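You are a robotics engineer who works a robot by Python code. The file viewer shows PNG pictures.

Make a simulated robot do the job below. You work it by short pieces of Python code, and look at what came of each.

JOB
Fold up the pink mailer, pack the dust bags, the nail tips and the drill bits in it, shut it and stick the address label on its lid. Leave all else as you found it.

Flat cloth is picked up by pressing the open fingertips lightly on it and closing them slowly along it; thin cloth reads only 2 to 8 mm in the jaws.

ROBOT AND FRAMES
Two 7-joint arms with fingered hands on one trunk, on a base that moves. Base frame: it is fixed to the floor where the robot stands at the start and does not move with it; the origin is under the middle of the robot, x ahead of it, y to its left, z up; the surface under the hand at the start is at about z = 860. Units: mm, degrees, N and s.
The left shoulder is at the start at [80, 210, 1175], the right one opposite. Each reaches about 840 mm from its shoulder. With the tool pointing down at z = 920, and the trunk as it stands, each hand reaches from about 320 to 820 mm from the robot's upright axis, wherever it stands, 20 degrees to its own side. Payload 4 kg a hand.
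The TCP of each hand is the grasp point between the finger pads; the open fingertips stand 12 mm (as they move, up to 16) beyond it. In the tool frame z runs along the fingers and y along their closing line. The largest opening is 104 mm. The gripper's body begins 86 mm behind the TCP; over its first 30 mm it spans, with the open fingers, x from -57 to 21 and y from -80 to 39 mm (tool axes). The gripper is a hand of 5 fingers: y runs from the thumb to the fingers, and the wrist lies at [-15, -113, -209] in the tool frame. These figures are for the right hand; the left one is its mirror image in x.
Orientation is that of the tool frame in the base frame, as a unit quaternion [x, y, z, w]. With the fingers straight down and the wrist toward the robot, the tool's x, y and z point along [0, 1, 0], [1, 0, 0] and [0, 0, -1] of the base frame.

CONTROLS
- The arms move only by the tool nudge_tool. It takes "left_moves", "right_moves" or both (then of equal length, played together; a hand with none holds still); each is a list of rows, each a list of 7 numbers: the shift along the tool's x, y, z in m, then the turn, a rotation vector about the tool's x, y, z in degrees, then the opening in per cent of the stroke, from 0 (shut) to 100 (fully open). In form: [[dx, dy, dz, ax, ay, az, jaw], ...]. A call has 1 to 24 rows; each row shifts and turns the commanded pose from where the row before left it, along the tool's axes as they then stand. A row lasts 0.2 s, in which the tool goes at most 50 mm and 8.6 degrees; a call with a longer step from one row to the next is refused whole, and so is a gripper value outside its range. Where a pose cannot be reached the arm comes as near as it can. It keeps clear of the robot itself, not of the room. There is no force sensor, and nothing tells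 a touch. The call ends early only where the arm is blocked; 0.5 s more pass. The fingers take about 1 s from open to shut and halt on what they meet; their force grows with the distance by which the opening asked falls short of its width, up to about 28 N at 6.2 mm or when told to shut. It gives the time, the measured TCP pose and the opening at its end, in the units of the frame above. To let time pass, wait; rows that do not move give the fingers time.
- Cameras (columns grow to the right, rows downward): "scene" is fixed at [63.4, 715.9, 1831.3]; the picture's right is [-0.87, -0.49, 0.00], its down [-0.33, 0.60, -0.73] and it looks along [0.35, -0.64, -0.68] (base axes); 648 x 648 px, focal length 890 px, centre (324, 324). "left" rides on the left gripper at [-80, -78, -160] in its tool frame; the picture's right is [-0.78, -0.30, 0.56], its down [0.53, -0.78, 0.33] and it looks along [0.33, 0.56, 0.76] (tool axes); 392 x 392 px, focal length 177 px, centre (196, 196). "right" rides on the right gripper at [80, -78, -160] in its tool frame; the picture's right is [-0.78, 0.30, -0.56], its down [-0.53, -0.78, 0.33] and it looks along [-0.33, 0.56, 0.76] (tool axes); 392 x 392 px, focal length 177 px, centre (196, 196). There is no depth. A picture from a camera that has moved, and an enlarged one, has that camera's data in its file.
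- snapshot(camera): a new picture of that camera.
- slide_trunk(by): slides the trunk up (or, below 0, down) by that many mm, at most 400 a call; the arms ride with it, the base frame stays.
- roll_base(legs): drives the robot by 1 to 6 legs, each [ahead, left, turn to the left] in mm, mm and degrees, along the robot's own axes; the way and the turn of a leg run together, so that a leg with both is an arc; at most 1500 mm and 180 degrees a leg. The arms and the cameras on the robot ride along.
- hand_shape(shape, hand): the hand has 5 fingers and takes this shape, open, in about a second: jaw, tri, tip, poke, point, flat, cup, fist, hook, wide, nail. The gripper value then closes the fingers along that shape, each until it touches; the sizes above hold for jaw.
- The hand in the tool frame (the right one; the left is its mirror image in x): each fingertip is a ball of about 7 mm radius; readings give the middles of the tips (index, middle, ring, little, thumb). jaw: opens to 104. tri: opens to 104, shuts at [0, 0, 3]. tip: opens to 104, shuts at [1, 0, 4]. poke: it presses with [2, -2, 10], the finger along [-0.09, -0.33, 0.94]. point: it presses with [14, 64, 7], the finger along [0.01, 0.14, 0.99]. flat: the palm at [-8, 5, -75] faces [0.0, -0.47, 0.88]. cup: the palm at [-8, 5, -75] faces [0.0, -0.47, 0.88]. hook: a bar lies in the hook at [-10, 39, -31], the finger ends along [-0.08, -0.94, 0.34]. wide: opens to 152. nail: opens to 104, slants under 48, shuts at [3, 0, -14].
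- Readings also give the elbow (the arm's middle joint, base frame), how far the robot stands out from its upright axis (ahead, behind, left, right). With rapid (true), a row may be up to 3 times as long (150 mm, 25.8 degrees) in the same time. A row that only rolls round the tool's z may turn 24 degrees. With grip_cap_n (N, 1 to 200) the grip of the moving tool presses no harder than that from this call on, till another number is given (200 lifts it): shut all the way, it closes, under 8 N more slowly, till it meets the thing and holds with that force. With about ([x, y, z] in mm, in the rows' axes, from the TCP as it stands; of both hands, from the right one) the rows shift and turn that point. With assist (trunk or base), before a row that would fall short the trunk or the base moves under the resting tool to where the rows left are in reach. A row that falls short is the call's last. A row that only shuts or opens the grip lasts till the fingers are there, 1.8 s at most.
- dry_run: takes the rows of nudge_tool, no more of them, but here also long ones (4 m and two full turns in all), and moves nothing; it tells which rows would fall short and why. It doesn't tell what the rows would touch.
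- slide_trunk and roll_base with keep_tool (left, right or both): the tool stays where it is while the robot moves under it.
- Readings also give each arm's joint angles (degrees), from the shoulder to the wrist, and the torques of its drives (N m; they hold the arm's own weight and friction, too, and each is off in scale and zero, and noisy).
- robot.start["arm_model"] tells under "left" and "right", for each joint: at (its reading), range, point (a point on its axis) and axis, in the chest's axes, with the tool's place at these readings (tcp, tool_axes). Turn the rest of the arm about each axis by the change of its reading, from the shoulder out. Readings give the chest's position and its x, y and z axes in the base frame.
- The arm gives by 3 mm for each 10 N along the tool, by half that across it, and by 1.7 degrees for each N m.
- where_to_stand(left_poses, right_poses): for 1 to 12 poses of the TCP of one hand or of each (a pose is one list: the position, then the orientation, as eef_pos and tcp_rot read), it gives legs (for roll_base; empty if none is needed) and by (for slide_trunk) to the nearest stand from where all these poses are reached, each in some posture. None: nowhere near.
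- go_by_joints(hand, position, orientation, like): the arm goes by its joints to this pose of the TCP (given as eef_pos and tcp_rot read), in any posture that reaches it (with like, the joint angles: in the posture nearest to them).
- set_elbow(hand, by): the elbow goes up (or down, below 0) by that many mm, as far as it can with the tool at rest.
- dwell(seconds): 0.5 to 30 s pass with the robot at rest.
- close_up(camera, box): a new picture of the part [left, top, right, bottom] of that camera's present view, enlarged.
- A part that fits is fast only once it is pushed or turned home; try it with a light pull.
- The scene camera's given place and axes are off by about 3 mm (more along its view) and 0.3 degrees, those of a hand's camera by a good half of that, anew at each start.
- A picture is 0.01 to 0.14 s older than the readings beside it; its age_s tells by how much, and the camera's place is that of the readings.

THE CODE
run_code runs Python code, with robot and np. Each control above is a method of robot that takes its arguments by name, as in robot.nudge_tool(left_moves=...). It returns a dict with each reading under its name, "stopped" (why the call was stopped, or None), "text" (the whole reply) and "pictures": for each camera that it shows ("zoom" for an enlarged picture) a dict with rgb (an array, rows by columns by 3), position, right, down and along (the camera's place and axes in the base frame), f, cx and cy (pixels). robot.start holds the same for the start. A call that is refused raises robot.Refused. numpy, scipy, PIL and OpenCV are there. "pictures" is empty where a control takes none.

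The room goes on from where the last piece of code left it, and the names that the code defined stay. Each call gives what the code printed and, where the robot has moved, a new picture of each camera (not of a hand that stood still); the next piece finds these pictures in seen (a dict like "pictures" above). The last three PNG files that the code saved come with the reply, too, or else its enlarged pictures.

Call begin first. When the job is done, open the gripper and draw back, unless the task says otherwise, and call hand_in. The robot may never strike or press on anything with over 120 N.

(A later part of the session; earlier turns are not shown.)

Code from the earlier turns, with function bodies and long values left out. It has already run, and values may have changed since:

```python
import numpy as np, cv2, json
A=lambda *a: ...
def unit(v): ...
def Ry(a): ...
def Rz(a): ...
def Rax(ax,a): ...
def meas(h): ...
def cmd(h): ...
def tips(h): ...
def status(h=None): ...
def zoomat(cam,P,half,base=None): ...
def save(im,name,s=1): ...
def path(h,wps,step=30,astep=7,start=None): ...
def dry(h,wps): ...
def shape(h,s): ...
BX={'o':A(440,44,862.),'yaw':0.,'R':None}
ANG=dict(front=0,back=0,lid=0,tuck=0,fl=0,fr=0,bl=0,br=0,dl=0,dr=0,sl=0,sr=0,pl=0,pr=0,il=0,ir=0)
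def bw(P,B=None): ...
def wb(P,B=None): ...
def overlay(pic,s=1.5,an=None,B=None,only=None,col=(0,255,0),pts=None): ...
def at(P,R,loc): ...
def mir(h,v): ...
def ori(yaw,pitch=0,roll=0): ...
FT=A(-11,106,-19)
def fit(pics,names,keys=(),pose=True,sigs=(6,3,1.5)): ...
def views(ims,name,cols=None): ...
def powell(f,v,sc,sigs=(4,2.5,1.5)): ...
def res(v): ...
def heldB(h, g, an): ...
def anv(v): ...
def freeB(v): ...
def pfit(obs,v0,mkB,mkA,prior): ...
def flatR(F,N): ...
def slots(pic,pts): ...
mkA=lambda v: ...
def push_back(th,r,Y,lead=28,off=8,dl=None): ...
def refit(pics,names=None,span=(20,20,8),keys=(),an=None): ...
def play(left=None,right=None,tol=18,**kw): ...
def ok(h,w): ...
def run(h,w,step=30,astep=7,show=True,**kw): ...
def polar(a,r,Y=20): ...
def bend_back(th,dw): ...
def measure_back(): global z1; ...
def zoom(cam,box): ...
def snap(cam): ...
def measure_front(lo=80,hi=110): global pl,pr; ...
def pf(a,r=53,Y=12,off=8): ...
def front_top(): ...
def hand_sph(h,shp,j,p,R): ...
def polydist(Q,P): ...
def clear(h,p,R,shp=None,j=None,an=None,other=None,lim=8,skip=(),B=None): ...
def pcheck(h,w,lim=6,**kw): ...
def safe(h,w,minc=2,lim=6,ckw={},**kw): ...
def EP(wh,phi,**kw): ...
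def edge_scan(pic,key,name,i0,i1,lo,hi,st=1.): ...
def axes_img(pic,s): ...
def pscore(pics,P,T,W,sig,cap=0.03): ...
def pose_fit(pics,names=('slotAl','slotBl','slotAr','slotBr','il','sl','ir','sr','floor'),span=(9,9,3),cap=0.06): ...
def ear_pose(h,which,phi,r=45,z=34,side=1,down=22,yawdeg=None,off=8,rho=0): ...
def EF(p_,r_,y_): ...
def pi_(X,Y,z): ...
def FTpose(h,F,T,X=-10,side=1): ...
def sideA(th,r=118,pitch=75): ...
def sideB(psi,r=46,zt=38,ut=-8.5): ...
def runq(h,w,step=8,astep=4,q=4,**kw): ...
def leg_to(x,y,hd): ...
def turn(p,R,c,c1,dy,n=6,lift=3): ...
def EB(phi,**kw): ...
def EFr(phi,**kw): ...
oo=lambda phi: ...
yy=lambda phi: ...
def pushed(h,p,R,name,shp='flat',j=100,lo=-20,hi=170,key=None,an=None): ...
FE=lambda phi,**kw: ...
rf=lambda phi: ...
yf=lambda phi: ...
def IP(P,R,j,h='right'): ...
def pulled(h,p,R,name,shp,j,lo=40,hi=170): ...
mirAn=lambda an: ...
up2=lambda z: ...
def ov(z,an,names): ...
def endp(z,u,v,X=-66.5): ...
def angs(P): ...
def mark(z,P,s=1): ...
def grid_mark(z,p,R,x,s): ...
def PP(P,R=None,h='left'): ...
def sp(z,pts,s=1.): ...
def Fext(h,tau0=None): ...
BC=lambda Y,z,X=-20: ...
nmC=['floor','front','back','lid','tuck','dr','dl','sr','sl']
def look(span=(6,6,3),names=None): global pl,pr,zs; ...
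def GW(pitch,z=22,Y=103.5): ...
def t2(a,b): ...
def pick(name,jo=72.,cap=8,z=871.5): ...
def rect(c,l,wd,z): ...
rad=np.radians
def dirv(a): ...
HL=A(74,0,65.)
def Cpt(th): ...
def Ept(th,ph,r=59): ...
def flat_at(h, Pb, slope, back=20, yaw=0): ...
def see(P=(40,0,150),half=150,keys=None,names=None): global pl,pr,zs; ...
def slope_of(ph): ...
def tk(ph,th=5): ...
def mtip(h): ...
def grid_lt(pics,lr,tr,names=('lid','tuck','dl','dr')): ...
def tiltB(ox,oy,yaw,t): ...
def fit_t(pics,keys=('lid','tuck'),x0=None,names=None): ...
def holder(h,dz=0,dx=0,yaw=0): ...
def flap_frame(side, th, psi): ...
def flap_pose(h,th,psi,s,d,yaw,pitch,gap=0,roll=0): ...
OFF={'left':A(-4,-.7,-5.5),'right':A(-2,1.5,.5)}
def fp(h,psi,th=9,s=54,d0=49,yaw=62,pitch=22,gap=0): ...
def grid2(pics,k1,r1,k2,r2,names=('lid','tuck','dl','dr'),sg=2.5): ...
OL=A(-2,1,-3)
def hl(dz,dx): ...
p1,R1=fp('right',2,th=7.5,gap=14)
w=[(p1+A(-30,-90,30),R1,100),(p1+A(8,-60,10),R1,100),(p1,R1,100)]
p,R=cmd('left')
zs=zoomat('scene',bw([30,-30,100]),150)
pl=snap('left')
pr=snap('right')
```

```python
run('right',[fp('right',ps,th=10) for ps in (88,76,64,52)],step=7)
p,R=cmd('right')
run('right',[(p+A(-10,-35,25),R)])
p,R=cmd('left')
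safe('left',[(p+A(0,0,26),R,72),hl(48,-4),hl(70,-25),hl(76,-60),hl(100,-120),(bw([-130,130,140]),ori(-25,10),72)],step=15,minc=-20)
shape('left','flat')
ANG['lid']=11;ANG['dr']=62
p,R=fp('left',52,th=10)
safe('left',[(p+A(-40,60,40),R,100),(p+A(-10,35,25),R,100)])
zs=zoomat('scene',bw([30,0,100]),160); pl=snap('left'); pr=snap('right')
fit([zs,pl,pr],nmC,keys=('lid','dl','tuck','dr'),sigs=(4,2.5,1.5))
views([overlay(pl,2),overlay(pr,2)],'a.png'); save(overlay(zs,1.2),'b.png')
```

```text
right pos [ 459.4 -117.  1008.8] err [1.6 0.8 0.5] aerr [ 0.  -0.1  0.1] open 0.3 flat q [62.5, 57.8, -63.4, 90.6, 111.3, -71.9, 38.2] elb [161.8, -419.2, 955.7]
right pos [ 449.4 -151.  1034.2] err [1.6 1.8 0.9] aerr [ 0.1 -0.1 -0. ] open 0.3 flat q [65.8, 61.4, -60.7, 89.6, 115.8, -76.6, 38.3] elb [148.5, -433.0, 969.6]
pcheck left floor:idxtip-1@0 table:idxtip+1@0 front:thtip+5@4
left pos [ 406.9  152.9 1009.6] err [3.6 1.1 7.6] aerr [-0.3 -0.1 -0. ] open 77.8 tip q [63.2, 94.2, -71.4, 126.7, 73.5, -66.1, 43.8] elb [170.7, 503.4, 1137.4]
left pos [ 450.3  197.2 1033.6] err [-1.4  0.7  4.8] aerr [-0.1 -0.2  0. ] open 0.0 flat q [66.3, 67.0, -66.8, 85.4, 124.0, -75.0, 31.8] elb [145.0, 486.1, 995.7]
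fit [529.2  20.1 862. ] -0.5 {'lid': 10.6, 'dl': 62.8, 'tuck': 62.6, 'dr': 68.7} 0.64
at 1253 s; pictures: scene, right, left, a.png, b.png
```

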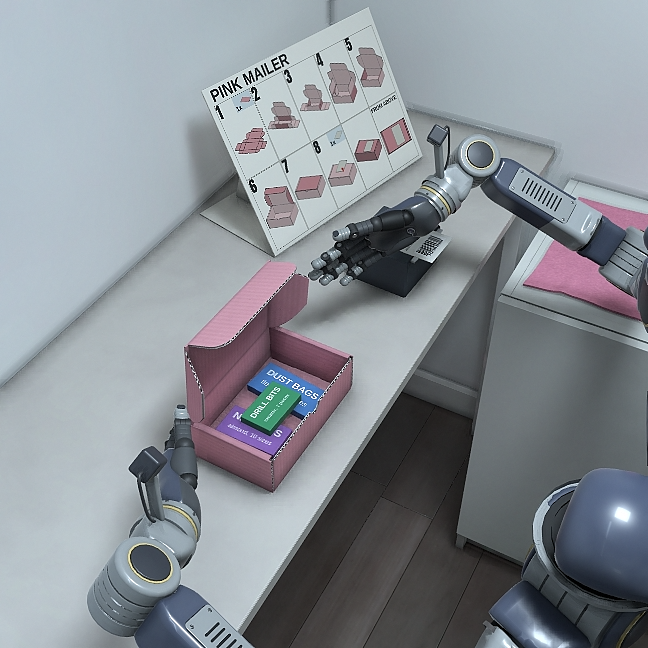

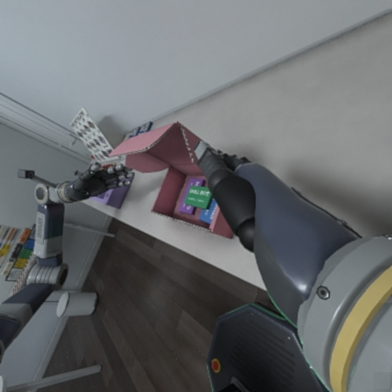

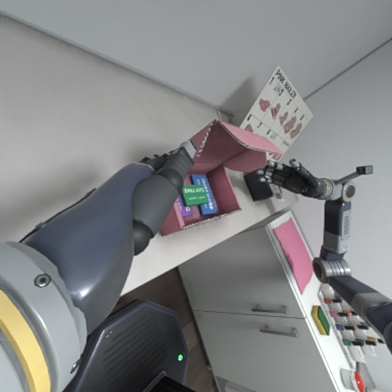

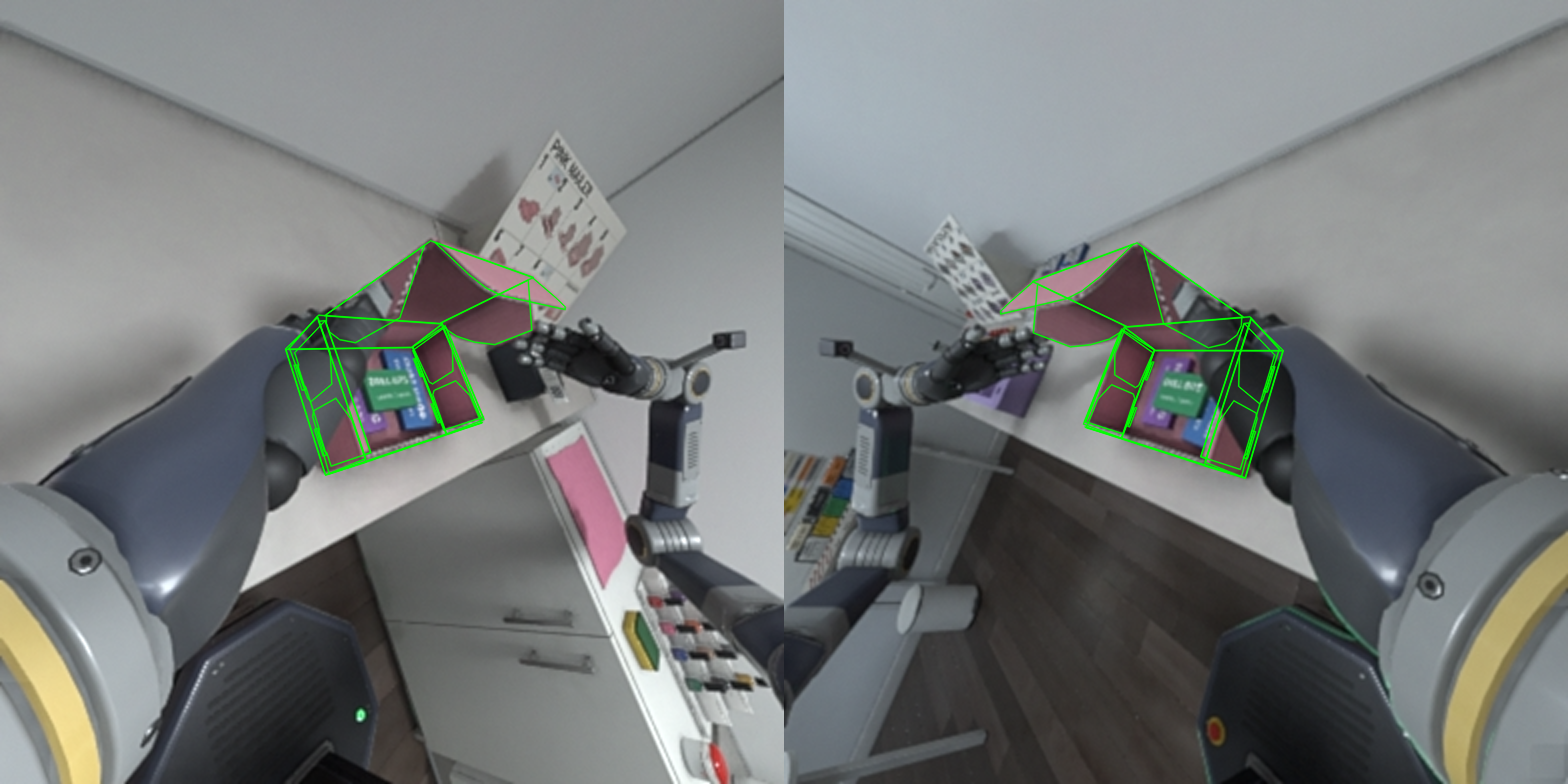

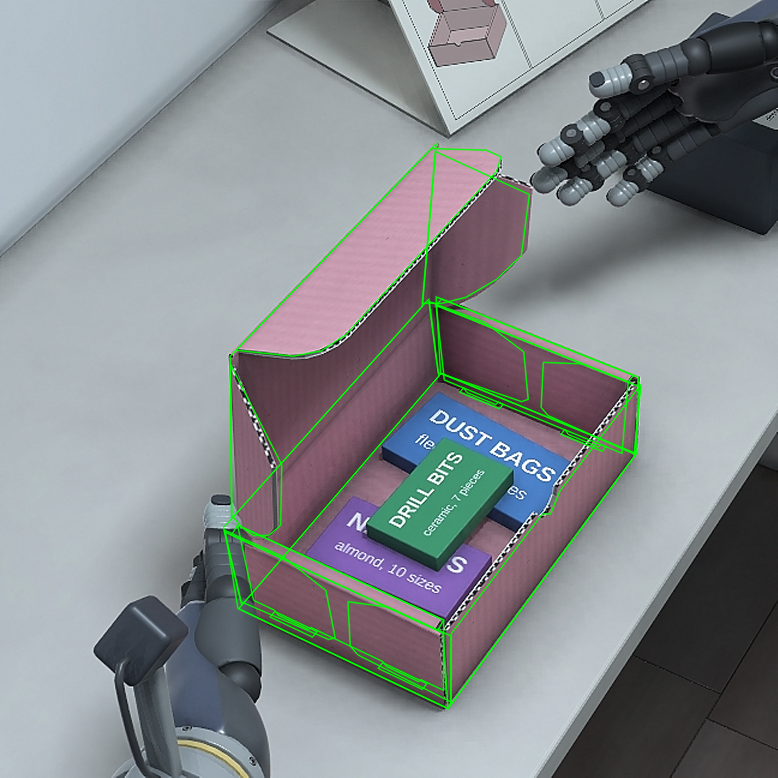

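```python
fit([zs],nmC,keys=('lid','dl','tuck','dr'),sigs=(2.5,1.5))
def cp(h,th,psi,s=92,d=33,yaw=68,pitch=24,gap=0,dz=0,off=True):
    roll=SG*float(np.interp(th,[8,58],[15,60]))
    p,R=flap_pose(h,th,psi,s,d,yaw,pitch,gap,roll); return p+(OFF[h] if off else 0)+A(0,0,dz),R
for SG in (1,-1):
    p,R=cp('left',58,92); print(SG,R@A(0,-.68,.73))
SG=1 if (lambda:None) and (cp('left',58,92)[1]@A(0,-.68,.73))[2]>0 else -1
print('SG',SG,cp('left',58,92)[1]@A(0,-.68,.73),cp('right',58,92)[1]@A(0,-.68,.73))
for h,k in (('left','dl'),('right','dr')):
  for th,psi in [(8,60),(8,92),(25,92),(40,92),(50,92),(58,92),(62,92)]:
    p,R=cp(h,th,psi,off=False); an={**ANG,'lid':th+3.5,'dl':psi,'dr':psi}
    print(h,th,psi,np.round(p),pushed(h,p,R,k,an=an),clear(h,p,R,shp='flat',j=100,lim=14,skip=(k,),an=an))
  print(dry(h,[cp(h,8,60,gap=20),cp(h,8,92),cp(h,35,92),cp(h,60,92)])[:60])
```

```text
fit [528.9  19.7 862. ] -0.9 {'lid': 10.5, 'dl': 61.8, 'tuck': 61.2, 'dr': 67.3} 0.71
1 [-0.6  0.1 -0.8]
-1 [-0.3 -0.5  0.8]
SG 1 [-0.6  0.1 -0.8] [-0.6 -0.1 -0.8]
left 8 60 [ 465.  169. 1030.] (70.5, 'idxtip') 
left 8 92 [ 456.  153. 1029.] (95.0, 'idxtip') 
left 25 92 [435. 164. 992.] (95.5, 'idxtip') 
left 40 92 [426. 175. 955.] (95.0, 'idxtip') 
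left 50 92 [426. 182. 930.] (94.0, 'idxtip') 
left 58 92 [429. 188. 911.] (93.0, 'idxtip') sl:midtip+11 pl:midtip+10 il:midtip+10
left 62 92 [427. 188. 904.] (93.0, 'idxtip') fl:midtip+12 sl:midtip+5 pl:midtip+3 il:midtip+3
every row is in reach
left fingertips at the last pose, as n
right 8 60 [ 460. -128. 1030.] (70.5, 'idxtip') 
right 8 92 [ 451. -111. 1029.] (95.0, 'idxtip') 
right 25 92 [ 430. -122.  992.] (95.5, 'idxtip') 
right 40 92 [ 421. -132.  955.] (95.0, 'idxtip') 
right 50 92 [ 421. -139.  930.] (94.0, 'idxtip') 
right 58 92 [ 423. -145.  911.] (93.0, 'idxtip') sr:midtip+11 pr:midtip+11 ir:midtip+12
right 62 92 [ 422. -145.  904.] (93.0, 'idxtip') fr:midtip+12 sr:midtip+5 pr:midtip+5 ir:midtip+5
every row is in reach
right fingertips at the last pose, as
at 1253 s; pictures: scene
```

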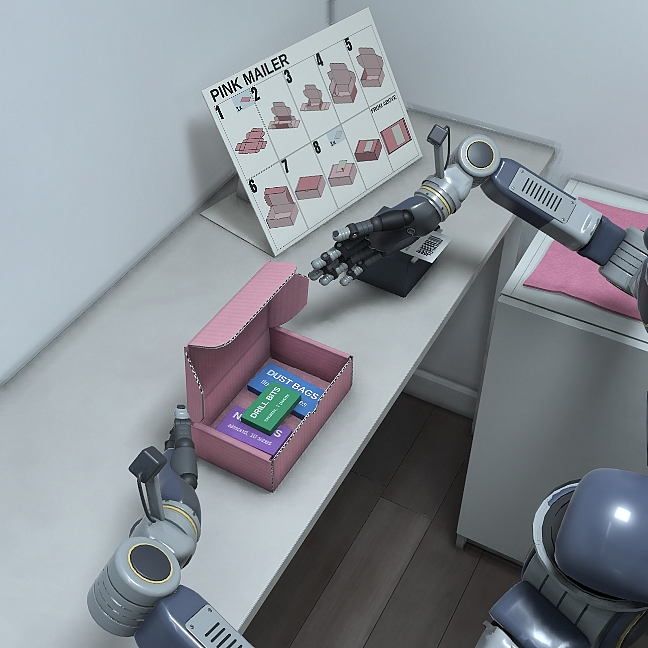

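```python
def flapco(h,P,th,psi):
    o,es,ed,no=flap_frame(1 if h=='left' else -1,th,psi); v=A(P)-o; return np.round([v@es,v@ed,v@no-8.5],1)
for yaw,pitch in [(68,24),(78,20),(82,16),(78,10)]:
  for th,psi in [(8,62),(8,92),(35,92),(58,92)]:
    p,R=cp('left',th,psi,s=88,yaw=yaw,pitch=pitch,off=False)
    print(yaw,pitch,th,psi,[flapco('left',wb(p+R@mir('left',v)),th,psi) for v in ([12,96,-26],[-11,106,-19],[-33,97,-24])], np.round(p+R@A(15,-113,-209)))
```

```text
68 24 8 62 [array([113.7,  36.4,  -2.8]), array([88., 33.,  0.]), array([72.7, 46.6, 13.1])] [ 463.  386. 1123.]
68 24 8 92 [array([113.7,  37.4,  -0.7]), array([88., 33.,  0.]), array([72.7, 38.2, 18.2])] [ 455.  371. 1121.]
68 24 35 92 [array([113.9,  34.8,  -2. ]), array([88., 33.,  0.]), array([74.6, 35.7, 20.1])] [ 425.  374. 1089.]
68 24 58 92 [array([114. ,  32.7,  -1.3]), array([88., 33.,  0.]), array([74.4, 33.2, 20.1])] [ 414.  376. 1053.]
78 20 8 62 [array([113.5,  38.2,  -0.2]), array([88., 33.,  0.]), array([71.1, 43.4, 13.9])] [ 506.  408. 1104.]
78 20 8 92 [array([113.5,  37.7,   2.4]), array([88., 33.,  0.]), array([71.1, 35.1, 17.3])] [ 498.  392. 1102.]
78 20 35 92 [array([113.8,  35.2,   2.3]), array([88., 33.,  0.]), array([71.6, 33.5, 17.9])] [ 469.  394. 1070.]
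78 20 58 92 [array([113.8,  33. ,   3.4]), array([88., 33.,  0.]), array([70.9, 32.3, 17.3])] [ 458.  396. 1034.]
82 16 8 62 [array([113.2,  39.4,   1.7]), array([88., 33.,  0.]), array([69.7, 41.8, 13.4])] [ 524.  417. 1084.]
82 16 8 92 [array([113.2,  37.7,   4.7]), array([88., 33.,  0.]), array([69.7, 33.9, 16. ])] [ 516.  402. 1083.]
82 16 35 92 [array([113.5,  35.4,   4.8]), array([88., 33.,  0.]), array([70. , 33. , 16.3])] [ 487.  403. 1051.]
82 16 58 92 [array([113.4,  33.3,   5.9]), array([88., 33.,  0.]), array([69.4, 32.5, 15.6])] [ 476.  404. 1015.]
78 10 8 62 [array([112.6,  41.1,   2.9]), array([88., 33.,  0.]), array([68.3, 41.7, 11.3])] [ 504.  420. 1055.]
78 10 8 92 [array([112.6,  38.5,   6.6]), array([88., 33.,  0.]), array([68.3, 34.9, 14.1])] [ 496.  404. 1053.]
78 10 35 92 [array([113.2,  36.4,   5.6]), array([88., 33.,  0.]), array([69.2, 34.6, 15.3])] [ 466.  406. 1021.]
78 10 58 92 [array([113.4,  34.5,   5.7]), array([88., 33.,  0.]), array([69.4, 34.1, 15.6])] [455. 407. 985.]
at 1253 s; pictures: none, as the robot has not moved
```

```python
BX['o'][0]=530.;BX['o'][1]=19.8;BX['yaw']=-.7;ANG['dr']=63
def cq(h,th,psi,gap=0,dz=0):
    d=35.5-7.5*rad(np.clip(psi-62,0,40))*.7
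    return cp(h,th,psi,s=86,d=d,yaw=78,pitch=20,gap=gap,dz=dz)
def both(wl,wr,step=6,astep=3,chk=True,**kw):
    if chk: ok('left',[(x[0],x[1]) for x in wl]); ok('right',[(x[0],x[1]) for x in wr])
    PL=path('left',wl,step,astep); PR=path('right',wr,step,astep)
    n=max(len(PL),len(PR))
    rs=lambda P: [P[min(len(P)-1,int(np.ceil((i+1)*len(P)/n))-1)] for i in range(n)]
    r=play(left=rs(PL),right=rs(PR),**kw); status(); return r
for h in('left','right'): print(h,pcheck(h,[cq(h,7.5,60,gap=30),cq(h,7.5,60,gap=10)]))
both([cq('left',7.5,60,gap=30),cq('left',7.5,60,gap=10)],[cq('right',7.5,60,gap=30),cq('right',7.5,60,gap=10)],step=15,astep=6)
for h in('left','right'):
    want=wb(cq(h,7.5,60,gap=10)[0]-OFF[h]+cq(h,7.5,60,gap=10)[1]@mir(h,FT)); got=mtip(h); print(h,want,got,got-want)
zs=zoomat('scene',bw([30,0,100]),160); pl=snap('left'); pr=snap('right')
views([overlay(pl,2),overlay(pr,2)],'a.png')
```

```text
pcheck left dl:idxtip+4@4
left 4
pcheck right dr:idxtip+3@4
right 3
left pos [ 473.2  196.  1020.5] err [ 1.2 -0.9  5.4] aerr [-0.1 -0.1  0.1] open 0.0 flat q [50.4, 71.4, -62.5, 63.8, 127.6, -90.6, 4.0] elb [218.7, 457.3, 1018.0]
right pos [ 470.9 -154.7 1018.4] err [ 2.2 -1.  -1.2] aerr [-0.   0.2  0.1] open 0.3 flat q [50.4, 66.9, -56.0, 67.2, 120.6, -91.7, 8.5] elb [220.4, -414.1, 992.9]
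left [ 41.5 131.8 147.5] [ 39.1 130.1 147.5] [-2.4 -1.6  0. ]
right [  41.5 -131.8  147.5] [  40.1 -129.4  144.8] [-1.4  2.4 -2.7]
at 1255 s; pictures: scene, right, left, a.png
```

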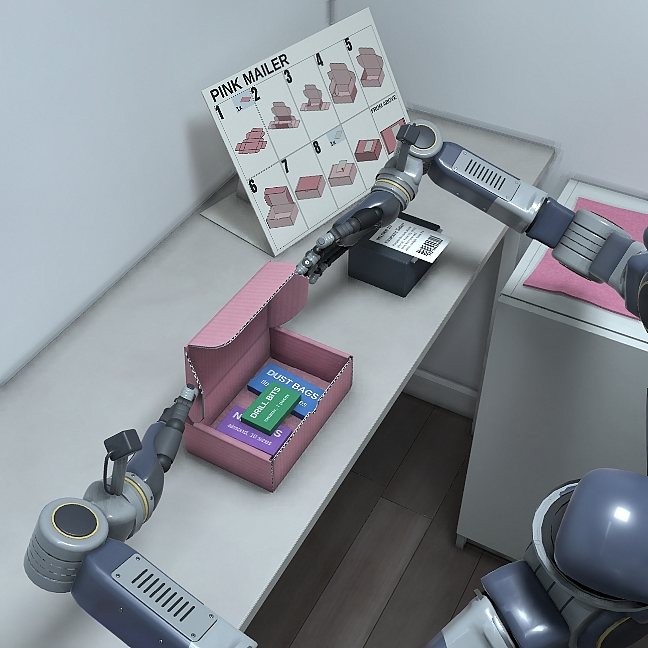

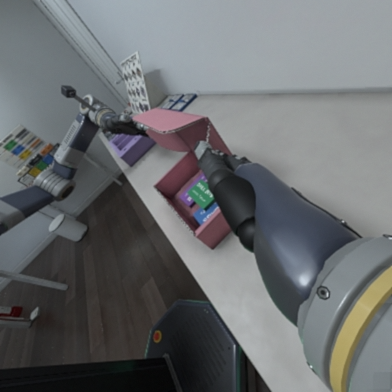

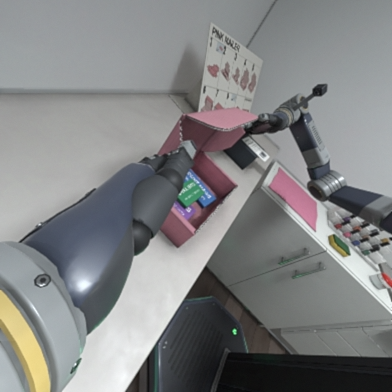

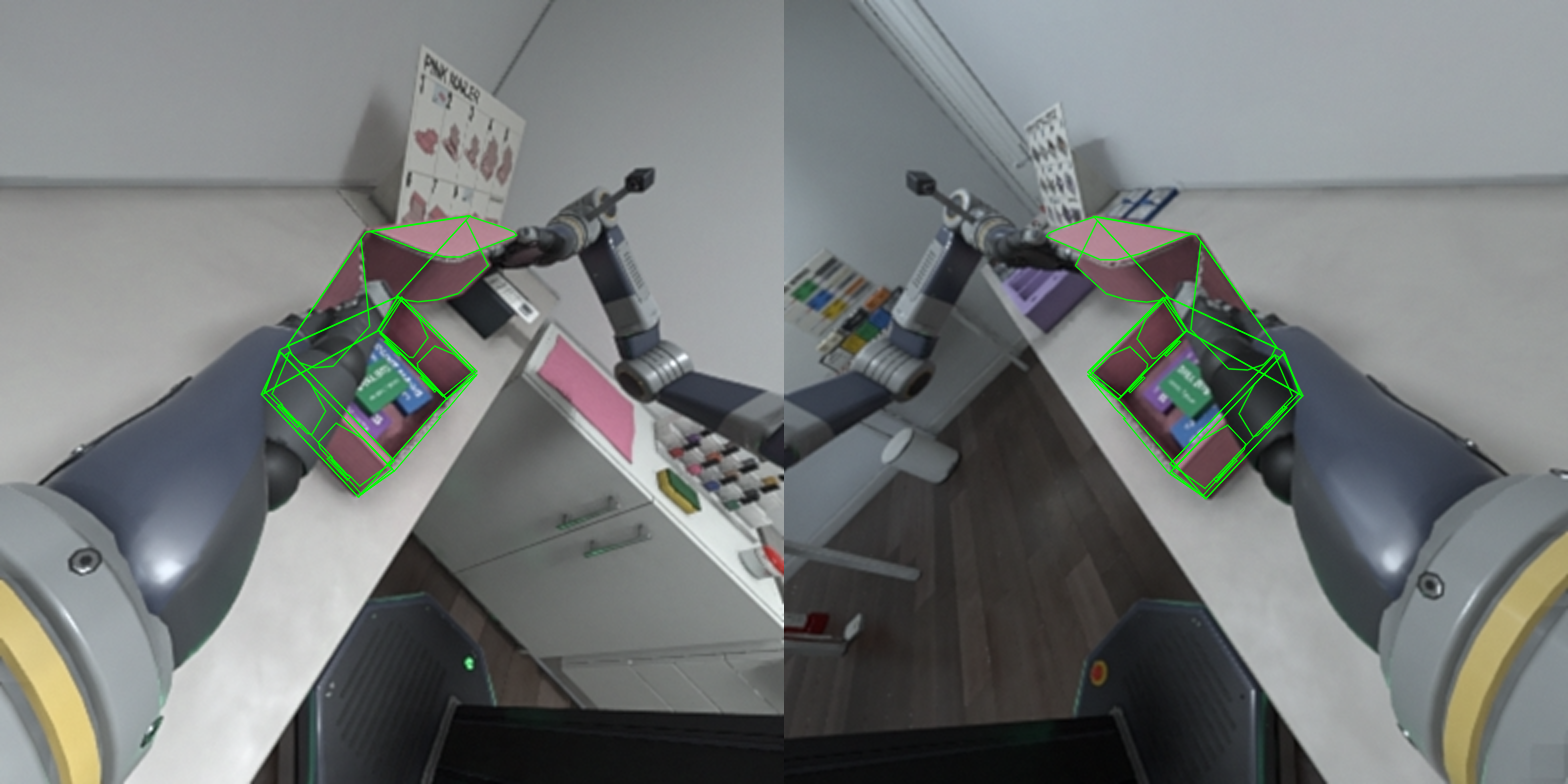

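```python
OFF['left']=OFF['left']+A(2.4,1.6,0); OFF['right']=OFF['right']+A(1.4,-2.0,2.2)
W=lambda h:[cq(h,7.5,ps) for ps in (58,66,74,80,86,92)]+[cq(h,t,92,dz=-z) for t,z in((10,2),(15,3),(20,3))]
both(W('left'),W('right'),step=4)
def rep(th,psi):
    for h in('left','right'):
        p,R=cq(h,th,psi); want=wb(p-OFF[h]+R@mir(h,FT)); got=mtip(h); print(h,want,got,got-want,pushed(h,*meas(h),'dl' if h=='left' else 'dr'))
def look3(keys=('lid','dl','dr','tuck'),P=(10,0,90),half=140,pose=True):
    global zs,pl,pr
    zs=zoomat('scene',bw(list(P)),half); pl=snap('left'); pr=snap('right')
    fit([zs,pl,pr],nmC,keys=keys,sigs=(4,2.5,1.5),pose=pose)
    only=['lid','dl','dr','tuck','front','sl','sr']
    views([overlay(pl,2,only=only),overlay(pr,2,only=only)],'a.png'); save(overlay(zs,1.2,only=only),'b.png')
ANG.update(lid=23.5,dl=92,dr=92)
look3(); rep(20,92)
```

```text
left pos [450.1 178.9 988.7] err [1.4 0.4 4.5] aerr [-0.3  0.1  0.5] open 0.0 flat q [53.6, 66.2, -63.8, 73.3, 122.6, -86.5, -3.3] elb [201.0, 455.3, 992.5]
right pos [ 448.9 -136.1  991.5] err [ 4.  -1.1  0.6] aerr [ 0.  -0.1 -0.5] open 0.3 flat q [53.9, 62.0, -58.5, 77.1, 116.7, -87.6, 0.9] elb [201.5, -408.7, 974.2]
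fit [525.2  21.4 862. ] 0.1 {'lid': 18.1, 'dl': 95.3, 'dr': 93.2, 'tuck': 61.1} 0.59
left [ 13.6 105.4 134.5] [ 16.4 104.9 128.4] [ 2.8 -0.5 -6.1] (91.0, 'midtip')
right [  13.6 -105.4  134.5] [  19.3 -107.8  133.3] [ 5.7 -2.4 -1.2] (87.5, 'idxtip')
at 1259 s; pictures: scene, right, left, a.png, b.png
```

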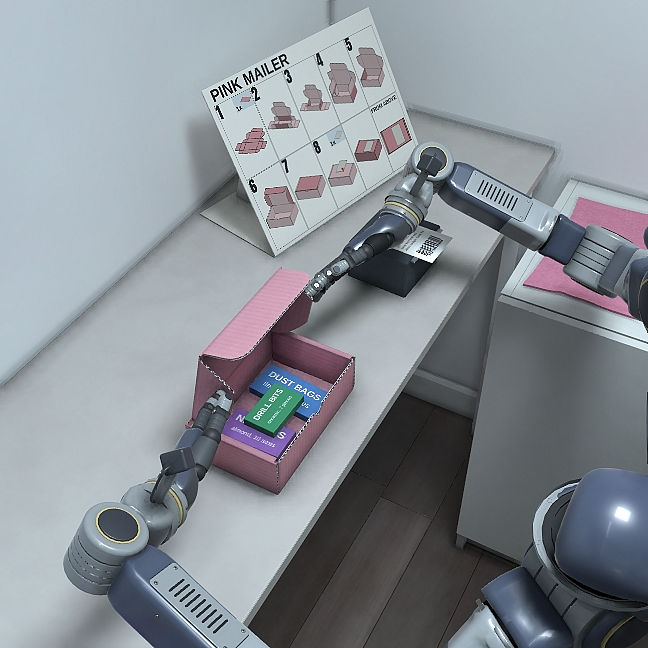

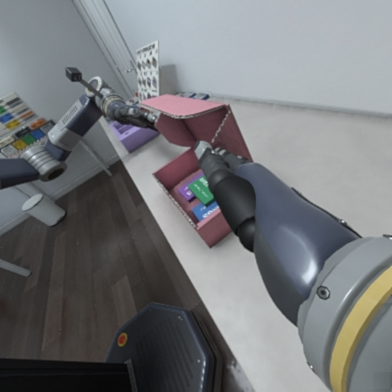

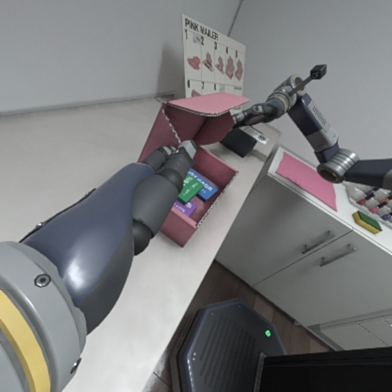

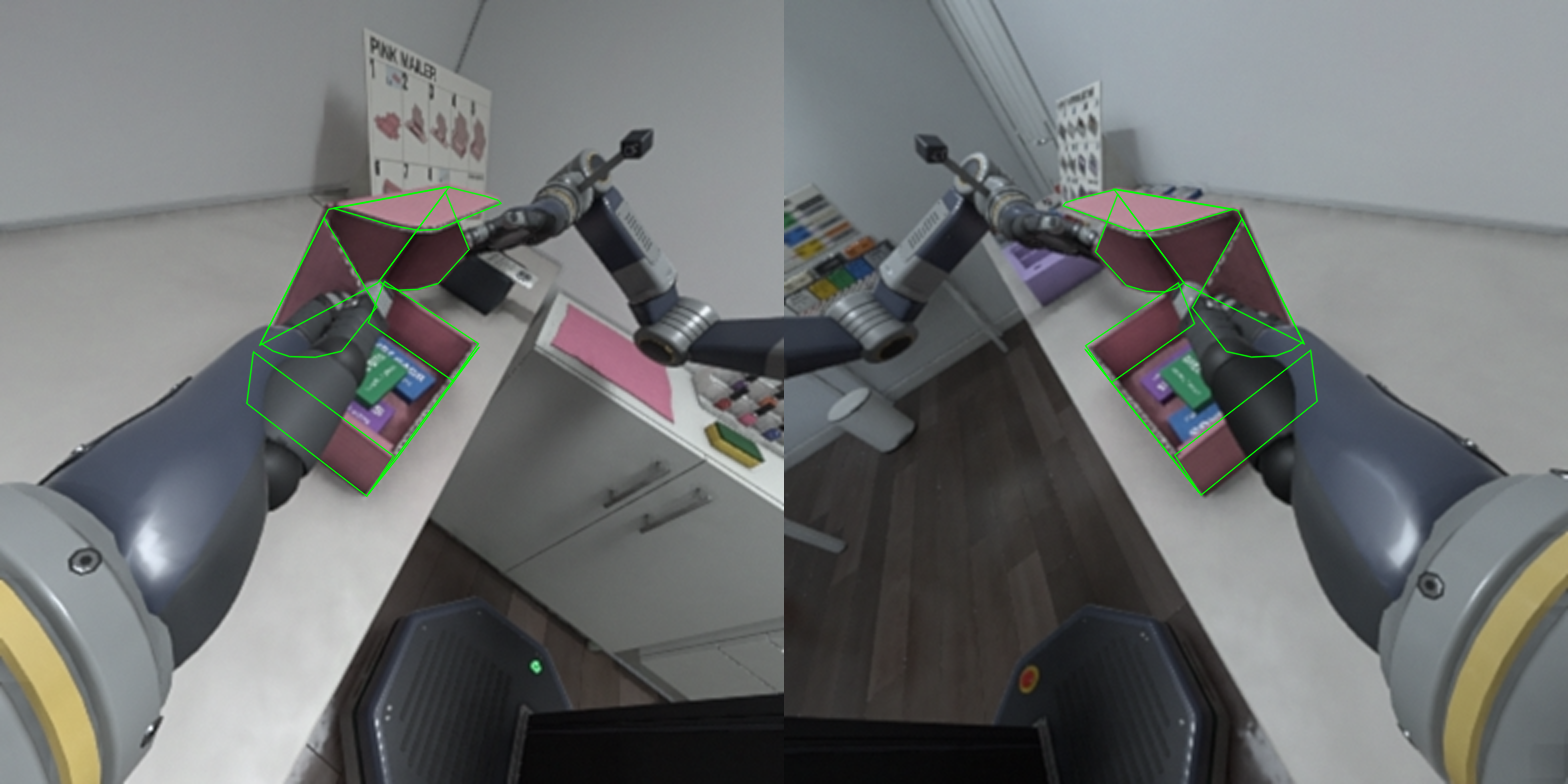

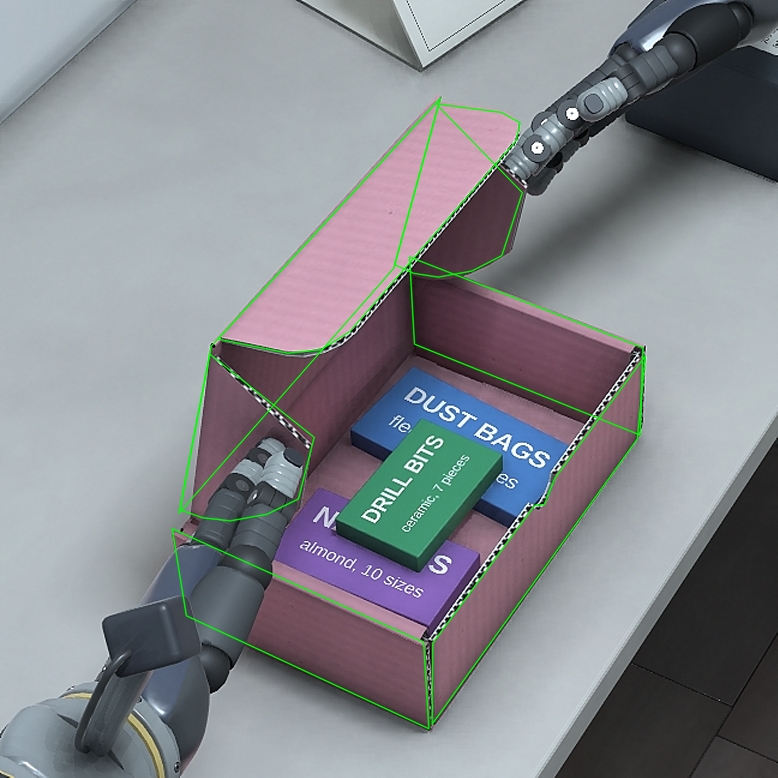

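```python
def rotlid(h,dth,extra=(0,0,0),droll=0.9,n=None):
    p,R=cmd(h); T=wb(p+R@mir(h,FT)); F=R@unit([0,.73,.68]); out=[]
    n=n or max(1,int(abs(dth)/4)); side=1 if h=='left' else -1
    for i in range(1,n+1):
        a=dth*i/n; v=T-HL; v=Ry(-a)@v
        Rn=Rax(F,side*droll*a)@R
        out.append((at(bw(HL+v+A(extra)*min(1,2*i/n)),Rn,mir(h,FT)),Rn))
    return out
print(Ry(-10)@A(0,0,1))
wl=rotlid('left',20,(0,0,0)); wr=rotlid('right',20,(0,2,-1.5))
both(wl,wr,step=4)
ANG.update(lid=38)
look3(); rep(35,92)
```

```text
[-0.2  0.   1. ]
left pos [443.9 188.5 943.5] err [ 2.  -0.6  4.7] aerr [-0.1 -0.2 -0.1] open 0.0 flat q [56.0, 62.1, -64.5, 76.2, 116.7, -86.3, -22.2] elb [184.3, 452.8, 973.1]
right pos [ 438.  -144.1  944.1] err [ 2.3 -0.2  1.5] aerr [ 0.3  0.2 -0.1] open 0.3 flat q [56.6, 57.3, -59.8, 80.4, 111.1, -87.6, -17.8] elb [180.6, -409.6, 951.4]
fit [519.5   8.5 862. ] 1.2 {'lid': 53.1, 'dl': 94.9, 'dr': 94.3, 'tuck': 68.3} 0.49
left [ -2.4 105.4 116.5] [ 10.4 116.3 107.7] [12.8 11.  -8.8] (48.5, 'idxtip')
right [  -2.4 -105.4  116.5] [ -1.3 -92.  106.3] [  1.   13.3 -10.2] (148.5, 'midtip')
at 1263 s; pictures: scene, right, left, a.png, b.png
```

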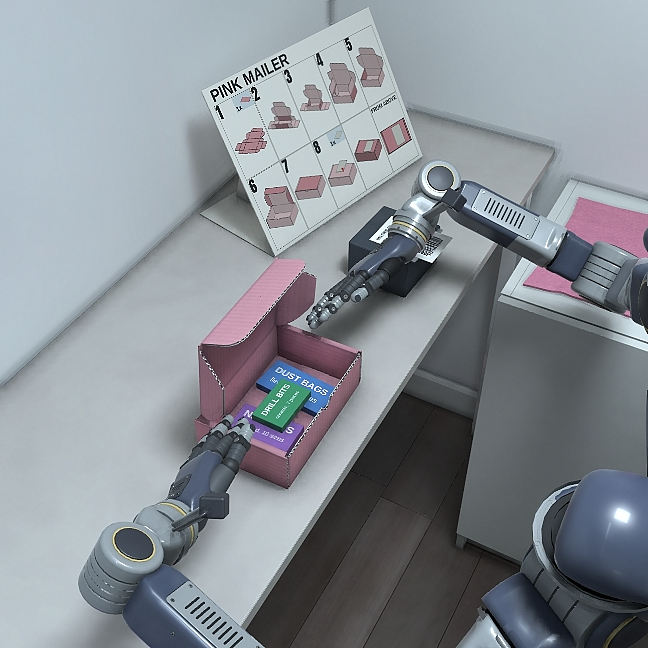

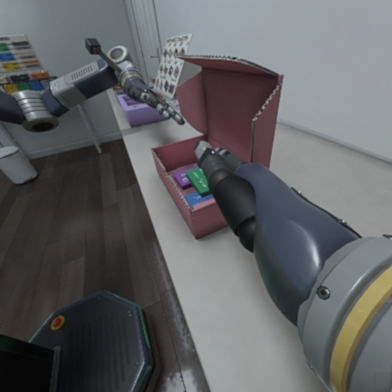

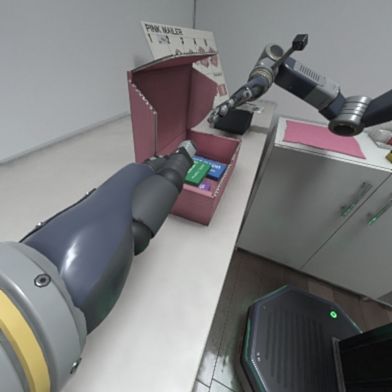

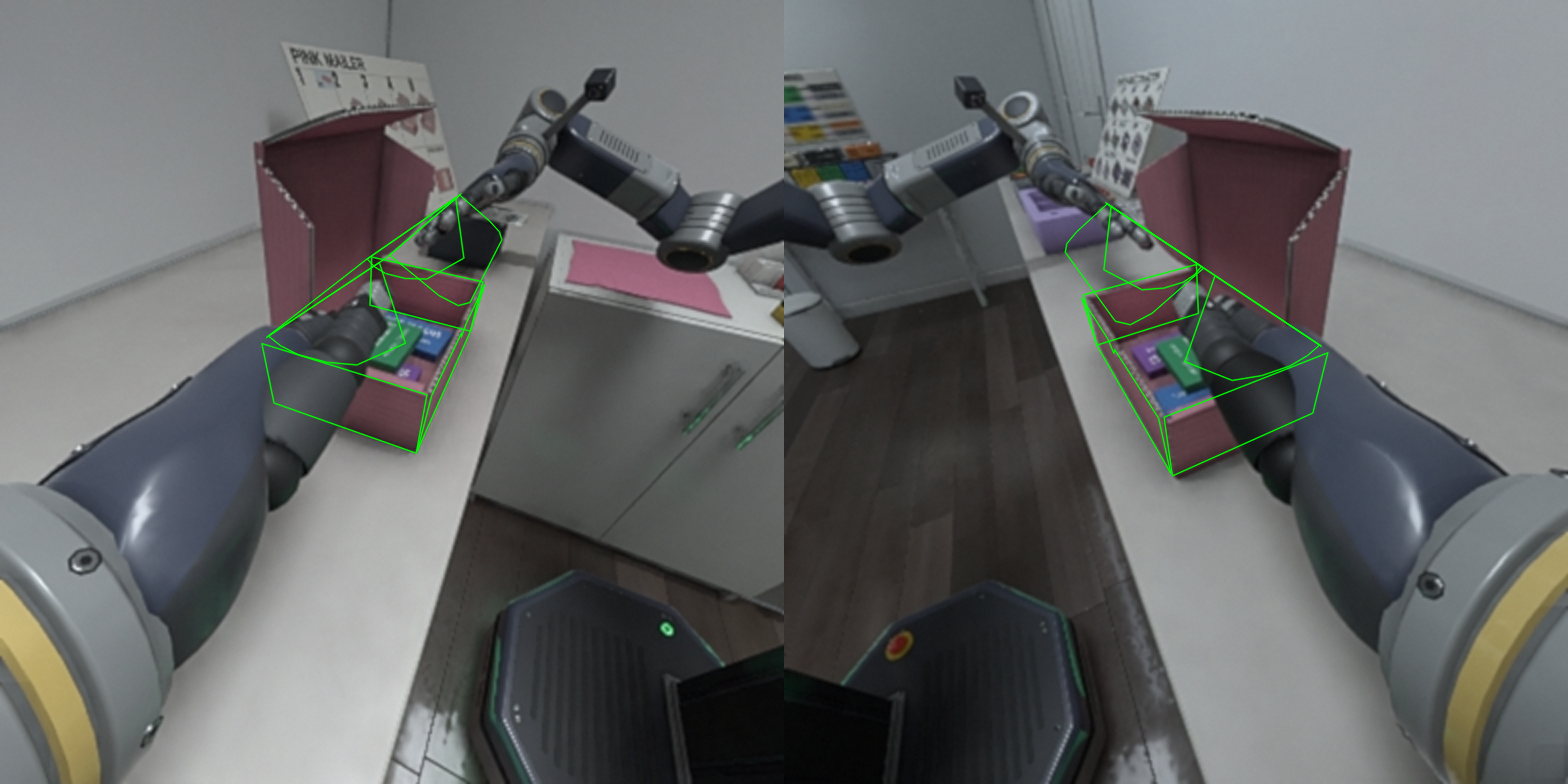

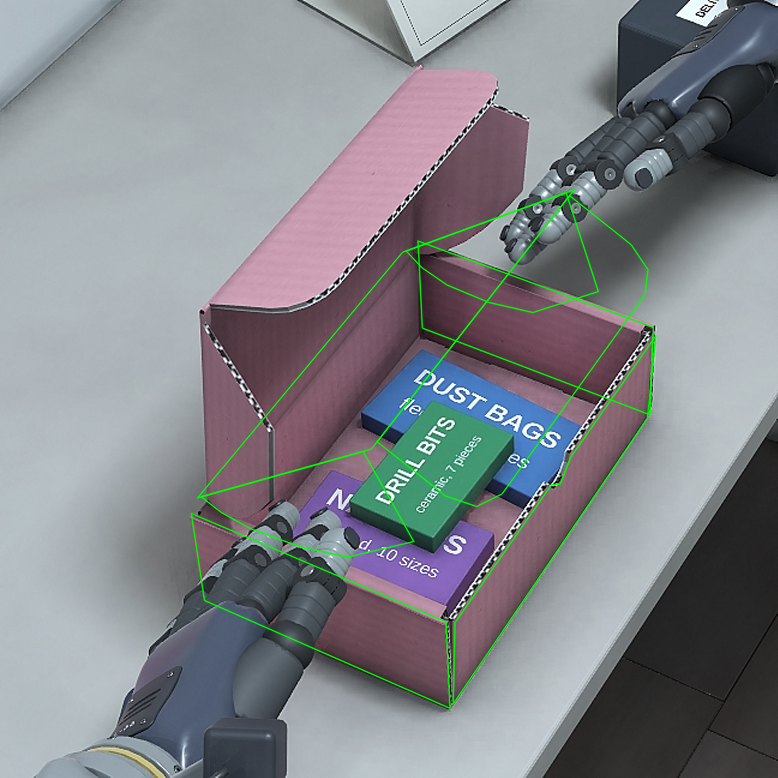

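```python
pL,RL=cmd('left'); pR,RR_=cmd('right')
both([(pL+A(-15,10,8),RL),(pL+A(-20,70,50),RL)],[(pR+A(-15,-10,8),RR_),(pR+A(-20,-60,60),RR_)],step=12)
ANG.update(lid=11,dl=63,dr=64,tuck=62)
zs=zoomat('scene',bw([20,0,90]),160); pl=snap('left'); pr=snap('right')
refit([zs,pl,pr],nmC,span=(9,9,3),keys=('lid','dl','dr','tuck'))
views([overlay(pl,2),overlay(pr,2)],'a.png'); save(overlay(zs,1.2),'b.png')
C,r,nm=hand_sph('right','tip',40,A(0,0,0),np.eye(3))
for c,rr,n in zip(C,r,nm):
    if n[:2] in('th','id') or n in('mid2','midtip'): print(n,np.round(c),round(rr,1),end='; ')
```

```text
left pos [424.3 259.6 994.2] err [2.4 0.5 5.4] aerr [-0.  -0.2  0.1] open 0.0 flat q [61.7, 67.9, -59.4, 73.0, 121.9, -96.9, -22.0] elb [164.4, 479.0, 997.9]
right pos [ 417.8 -204.3 1003.1] err [ 2.1 -0.4  0.5] aerr [ 0.3  0.2 -0.1] open 0.3 flat q [61.9, 64.3, -54.5, 79.2, 118.1, -96.5, -15.2] elb [170.4, -435.7, 980.7]
fit [518.8   8.7 862. ] 1.2 {'lid': 10.9, 'dl': 65.1, 'dr': 69.0, 'tuck': 59.4} 0.63
idx1 [ 12.  36. -80.] 10.5; idx1 [ 11.  38. -69.] 10.1; idx1 [ 10.  39. -57.] 9.8; idx1 [  9.  40. -46.] 9.4; idx1 [  8.  42. -34.] 9.0; idx2 [  8.  42. -34.] 9.0; idx2 [  5.  40. -22.] 8.8; idx2 [  2.  39. -10.] 8.5; idxtip [  2.  39. -10.] 8.5; idxtip [ 2. 33. -3.] 8.0; idxtip [ 2. 28.  4.] 7.5; mid2 [ -9.  42. -30.] 9.0; mid2 [ -9.  28. -28.] 8.8; mid2 [ -9.  13. -27.] 8.5; midtip [ -9.  13. -27.] 8.5; midtip [ -9.   5. -36.] 8.0; midtip [ -9.  -3. -44.] 7.5; th1 [   3.  -27. -100.] 15.0; th1 [  3. -28. -88.] 14.2; th1 [  2. -30. -76.] 13.5; th1 [  2. -31. -64.] 12.8; th1 [  2. -33. -52.] 12.0; th2 [  2. -33. -52.] 10.0; th2 [  2. -32. -40.] 9.7; th2 [  1. -31. -29.] 9.3; th2 [  1. -30. -18.] 9.0; thtip [  1. -30. -18.] 9.0; thtip [  0. -29.  -7.] 8.2; thtip [  0. -27.   3.] 7.5;
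at 1265 s; pictures: scene, right, left, a.png, b.png
```

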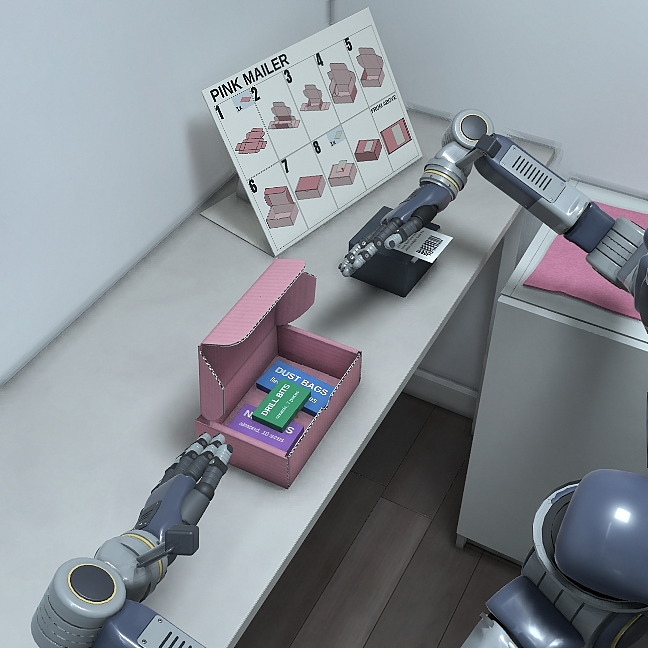

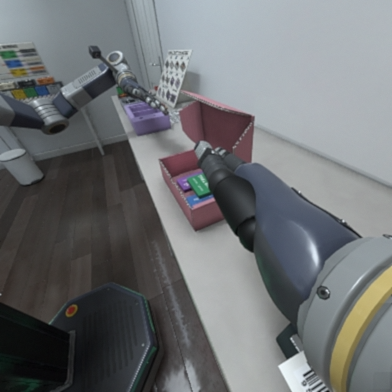

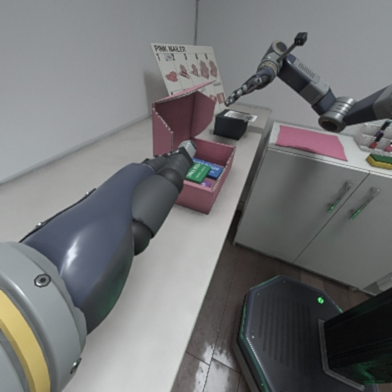

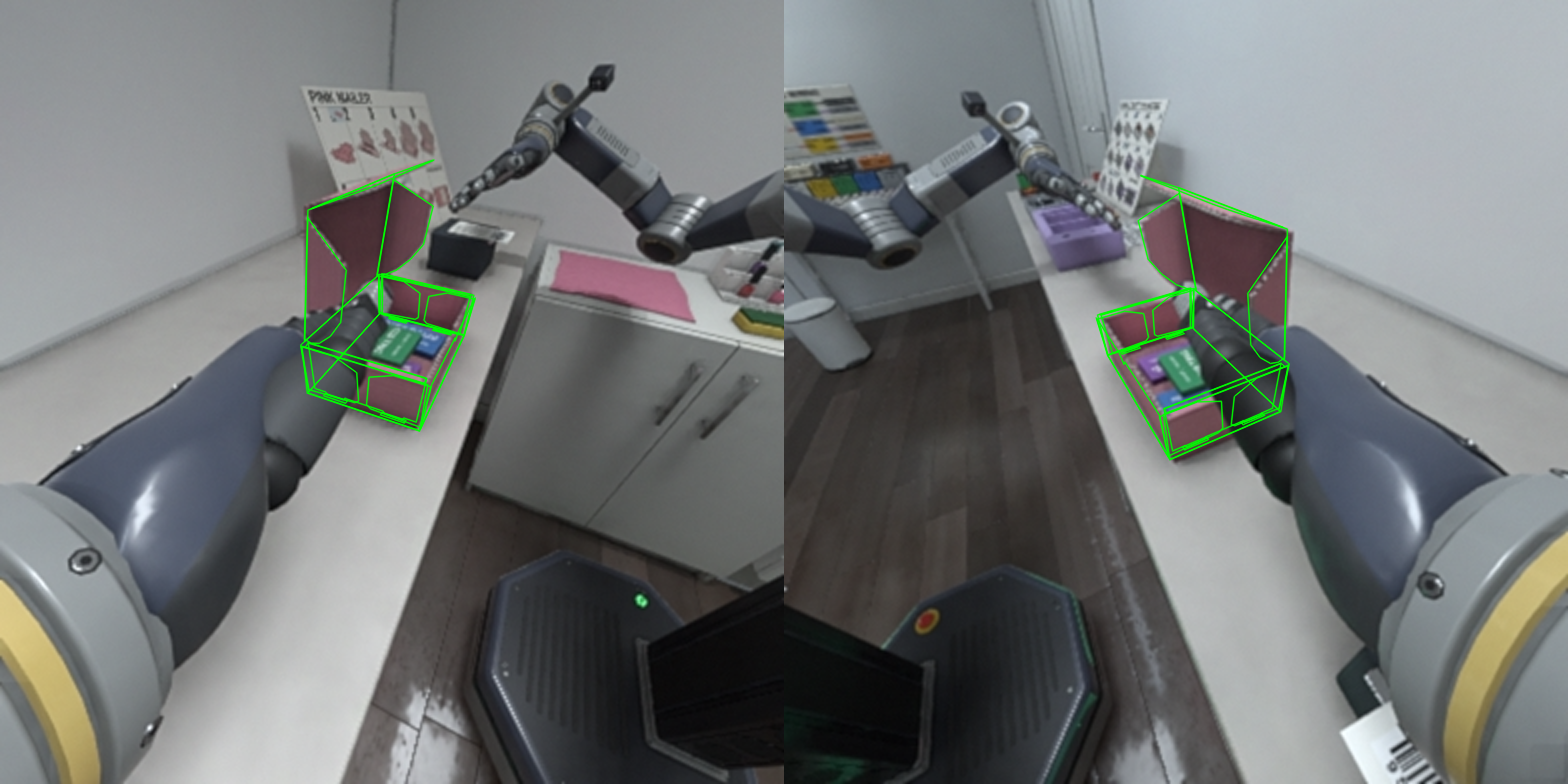

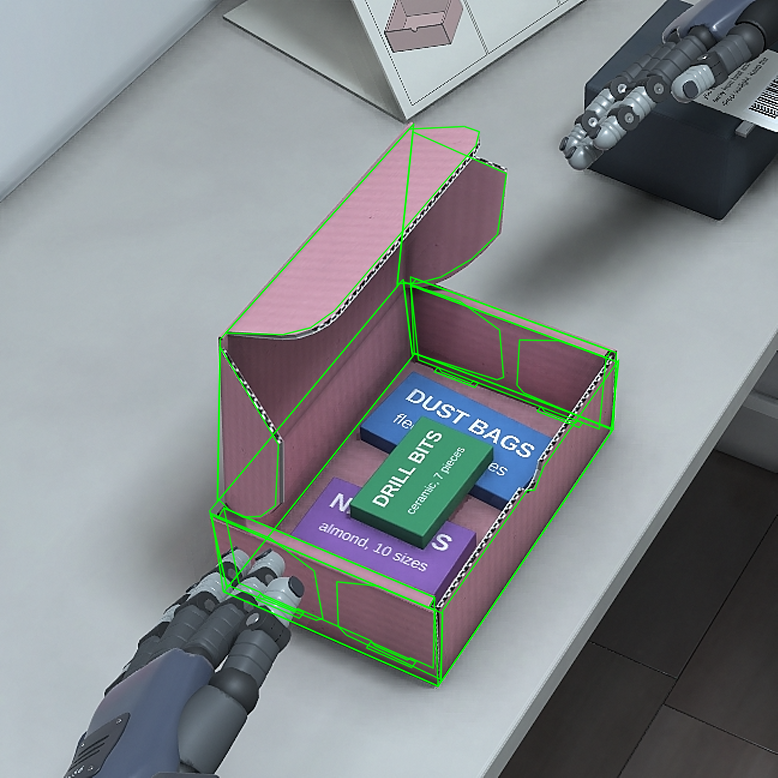

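```python
def corner(h,th,psi=92,sT=97,dT=36,sI=76,YI=78,out=0,gapI=0,ds=0,pref=(-.35,.75,.55),off=True):
    side=1 if h=='left' else -1
    o,es,ed,no=flap_frame(side,th,psi); nin=dirv(th+90); ey=A(0,side,0)
    T=o+(sT+ds)*es+dT*ed+8.5*no+out*ey
    I=HL+(sI+ds)*es+(YI+out)*ey-(8.5+gapI)*nin
    y=unit(I-T); D=np.linalg.norm(I-T); j=(D-14.2)/1.02
    w=A(pref)*A(1,side,1); z=-unit(w-(w@y)*y); x=np.cross(y,z)
    R=Rz(BX['yaw'])@np.c_[x,y,z]
    p=bw((T+I)/2)-R@mir(h,A(1,0,3.5))
    return p+(OFF2[h] if off else 0),R,float(j)
OFF2={'left':A(-2,0,-5.),'right':A(-2.2,.5,-.5)}
for h,k in (('left','dl'),('right','dr')):
  for th in (7.5,25,40,50,58,62):
    p,R,j=corner(h,th,off=False); an={**ANG,'lid':th+3.5,'dl':92,'dr':92}
    C,r,nm=hand_sph(h,'tip',j,p,R); wr=[c for c,n in zip(C,nm) if n=='wrist'][-1]; cam=[c for c,n in zip(C,nm) if n=='cam'][0]
    print(h,th,np.round(p),round(j),'wr',np.round(wr),'cam',np.round(cam),clear(h,p,R,shp='tip',j=j,lim=9,an=an))
  p,R,j=corner(h,7.5,out=45,off=False); print('appr',clear(h,p,R,shp='tip',j=j,lim=15))
  print(dry(h,[corner(h,7.5,out=60)[:2],corner(h,7.5)[:2],corner(h,35)[:2],corner(h,60)[:2]])[:400])
```

```text
left 7.5 [ 568.  104. 1012.] 41 wr [ 584.  297. 1150.] cam [ 578.  197. 1191.] lid:idxtip-0 dl:thtip+1
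left 25 [ 543.  104. 1001.] 41 wr [ 513.  289. 1148.] cam [ 494.  186. 1179.] lid:idxtip-0 dl:thtip+1
left 40 [526. 103. 987.] 41 wr [ 459.  289. 1120.] cam [ 433.  186. 1145.] lid:idxtip-0 dl:thtip+1
left 50 [516. 103. 974.] 41 wr [ 431.  292. 1092.] cam [ 400.  190. 1115.] lid:idxtip+0 dl:thtip+1
left 58 [511. 103. 963.] 41 wr [ 414.  295. 1066.] cam [ 379.  194. 1086.] lid:idxtip+0 dl:thtip+1
left 62 [508. 103. 958.] 41 wr [ 407.  297. 1052.] cam [ 370.  197. 1071.] lid:idxtip+0 dl:thtip+1 sl:thtip+4 pl:thtip+3 il:thtip+3
appr 
every row is in reach
left fingertips at the last pose, as now bent (base frame): [[566.0, 63.0, 1028.0], [591.0, 71.0, 1024.0], [598.0, 92.0, 1015.0], [596.0, 123.0, 1005.0], [516.0, 80.0, 1041.0]]
right 7.5 [ 572.  -85. 1012.] 41 wr [ 596. -277. 1150.] cam [ 586. -177. 1191.] lid:idxtip-0 dr:thtip+1
right 25 [ 547.  -85. 1001.] 41 wr [ 525. -271. 1148.] cam [ 502. -170. 1179.] lid:idxtip-0 dr:thtip+1
right 40 [529. -85. 987.] 41 wr [ 471. -274. 1120.] cam [ 441. -172. 1145.] lid:idxtip-0 dr:thtip+1
right 50 [520. -86. 974.] 41 wr [ 443. -278. 1092.] cam [ 408. -177. 1115.] lid:idxtip+0 dr:thtip+1
right 58 [514. -86. 963.] 41 wr [ 426. -282. 1066.] cam [ 387. -182. 1086.] lid:idxtip+0 dr:thtip+1
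right 62 [512. -86. 958.] 41 wr [ 419. -284. 1052.] cam [ 378. -185. 1071.] lid:idxtip+0 dr:thtip+1 sr:thtip+4 pr:thtip+4 ir:thtip+5
appr 
every row is in reach
right fingertips at the last pose, as now bent (base frame): [[570.0, -46.0, 1031.0], [591.0, -51.0, 1020.0], [602.0, -72.0, 1014.0], [601.0, -105.0, 1004.0], [519.0, -63.0, 1041.0]]
at 1265 s; pictures: scene
```

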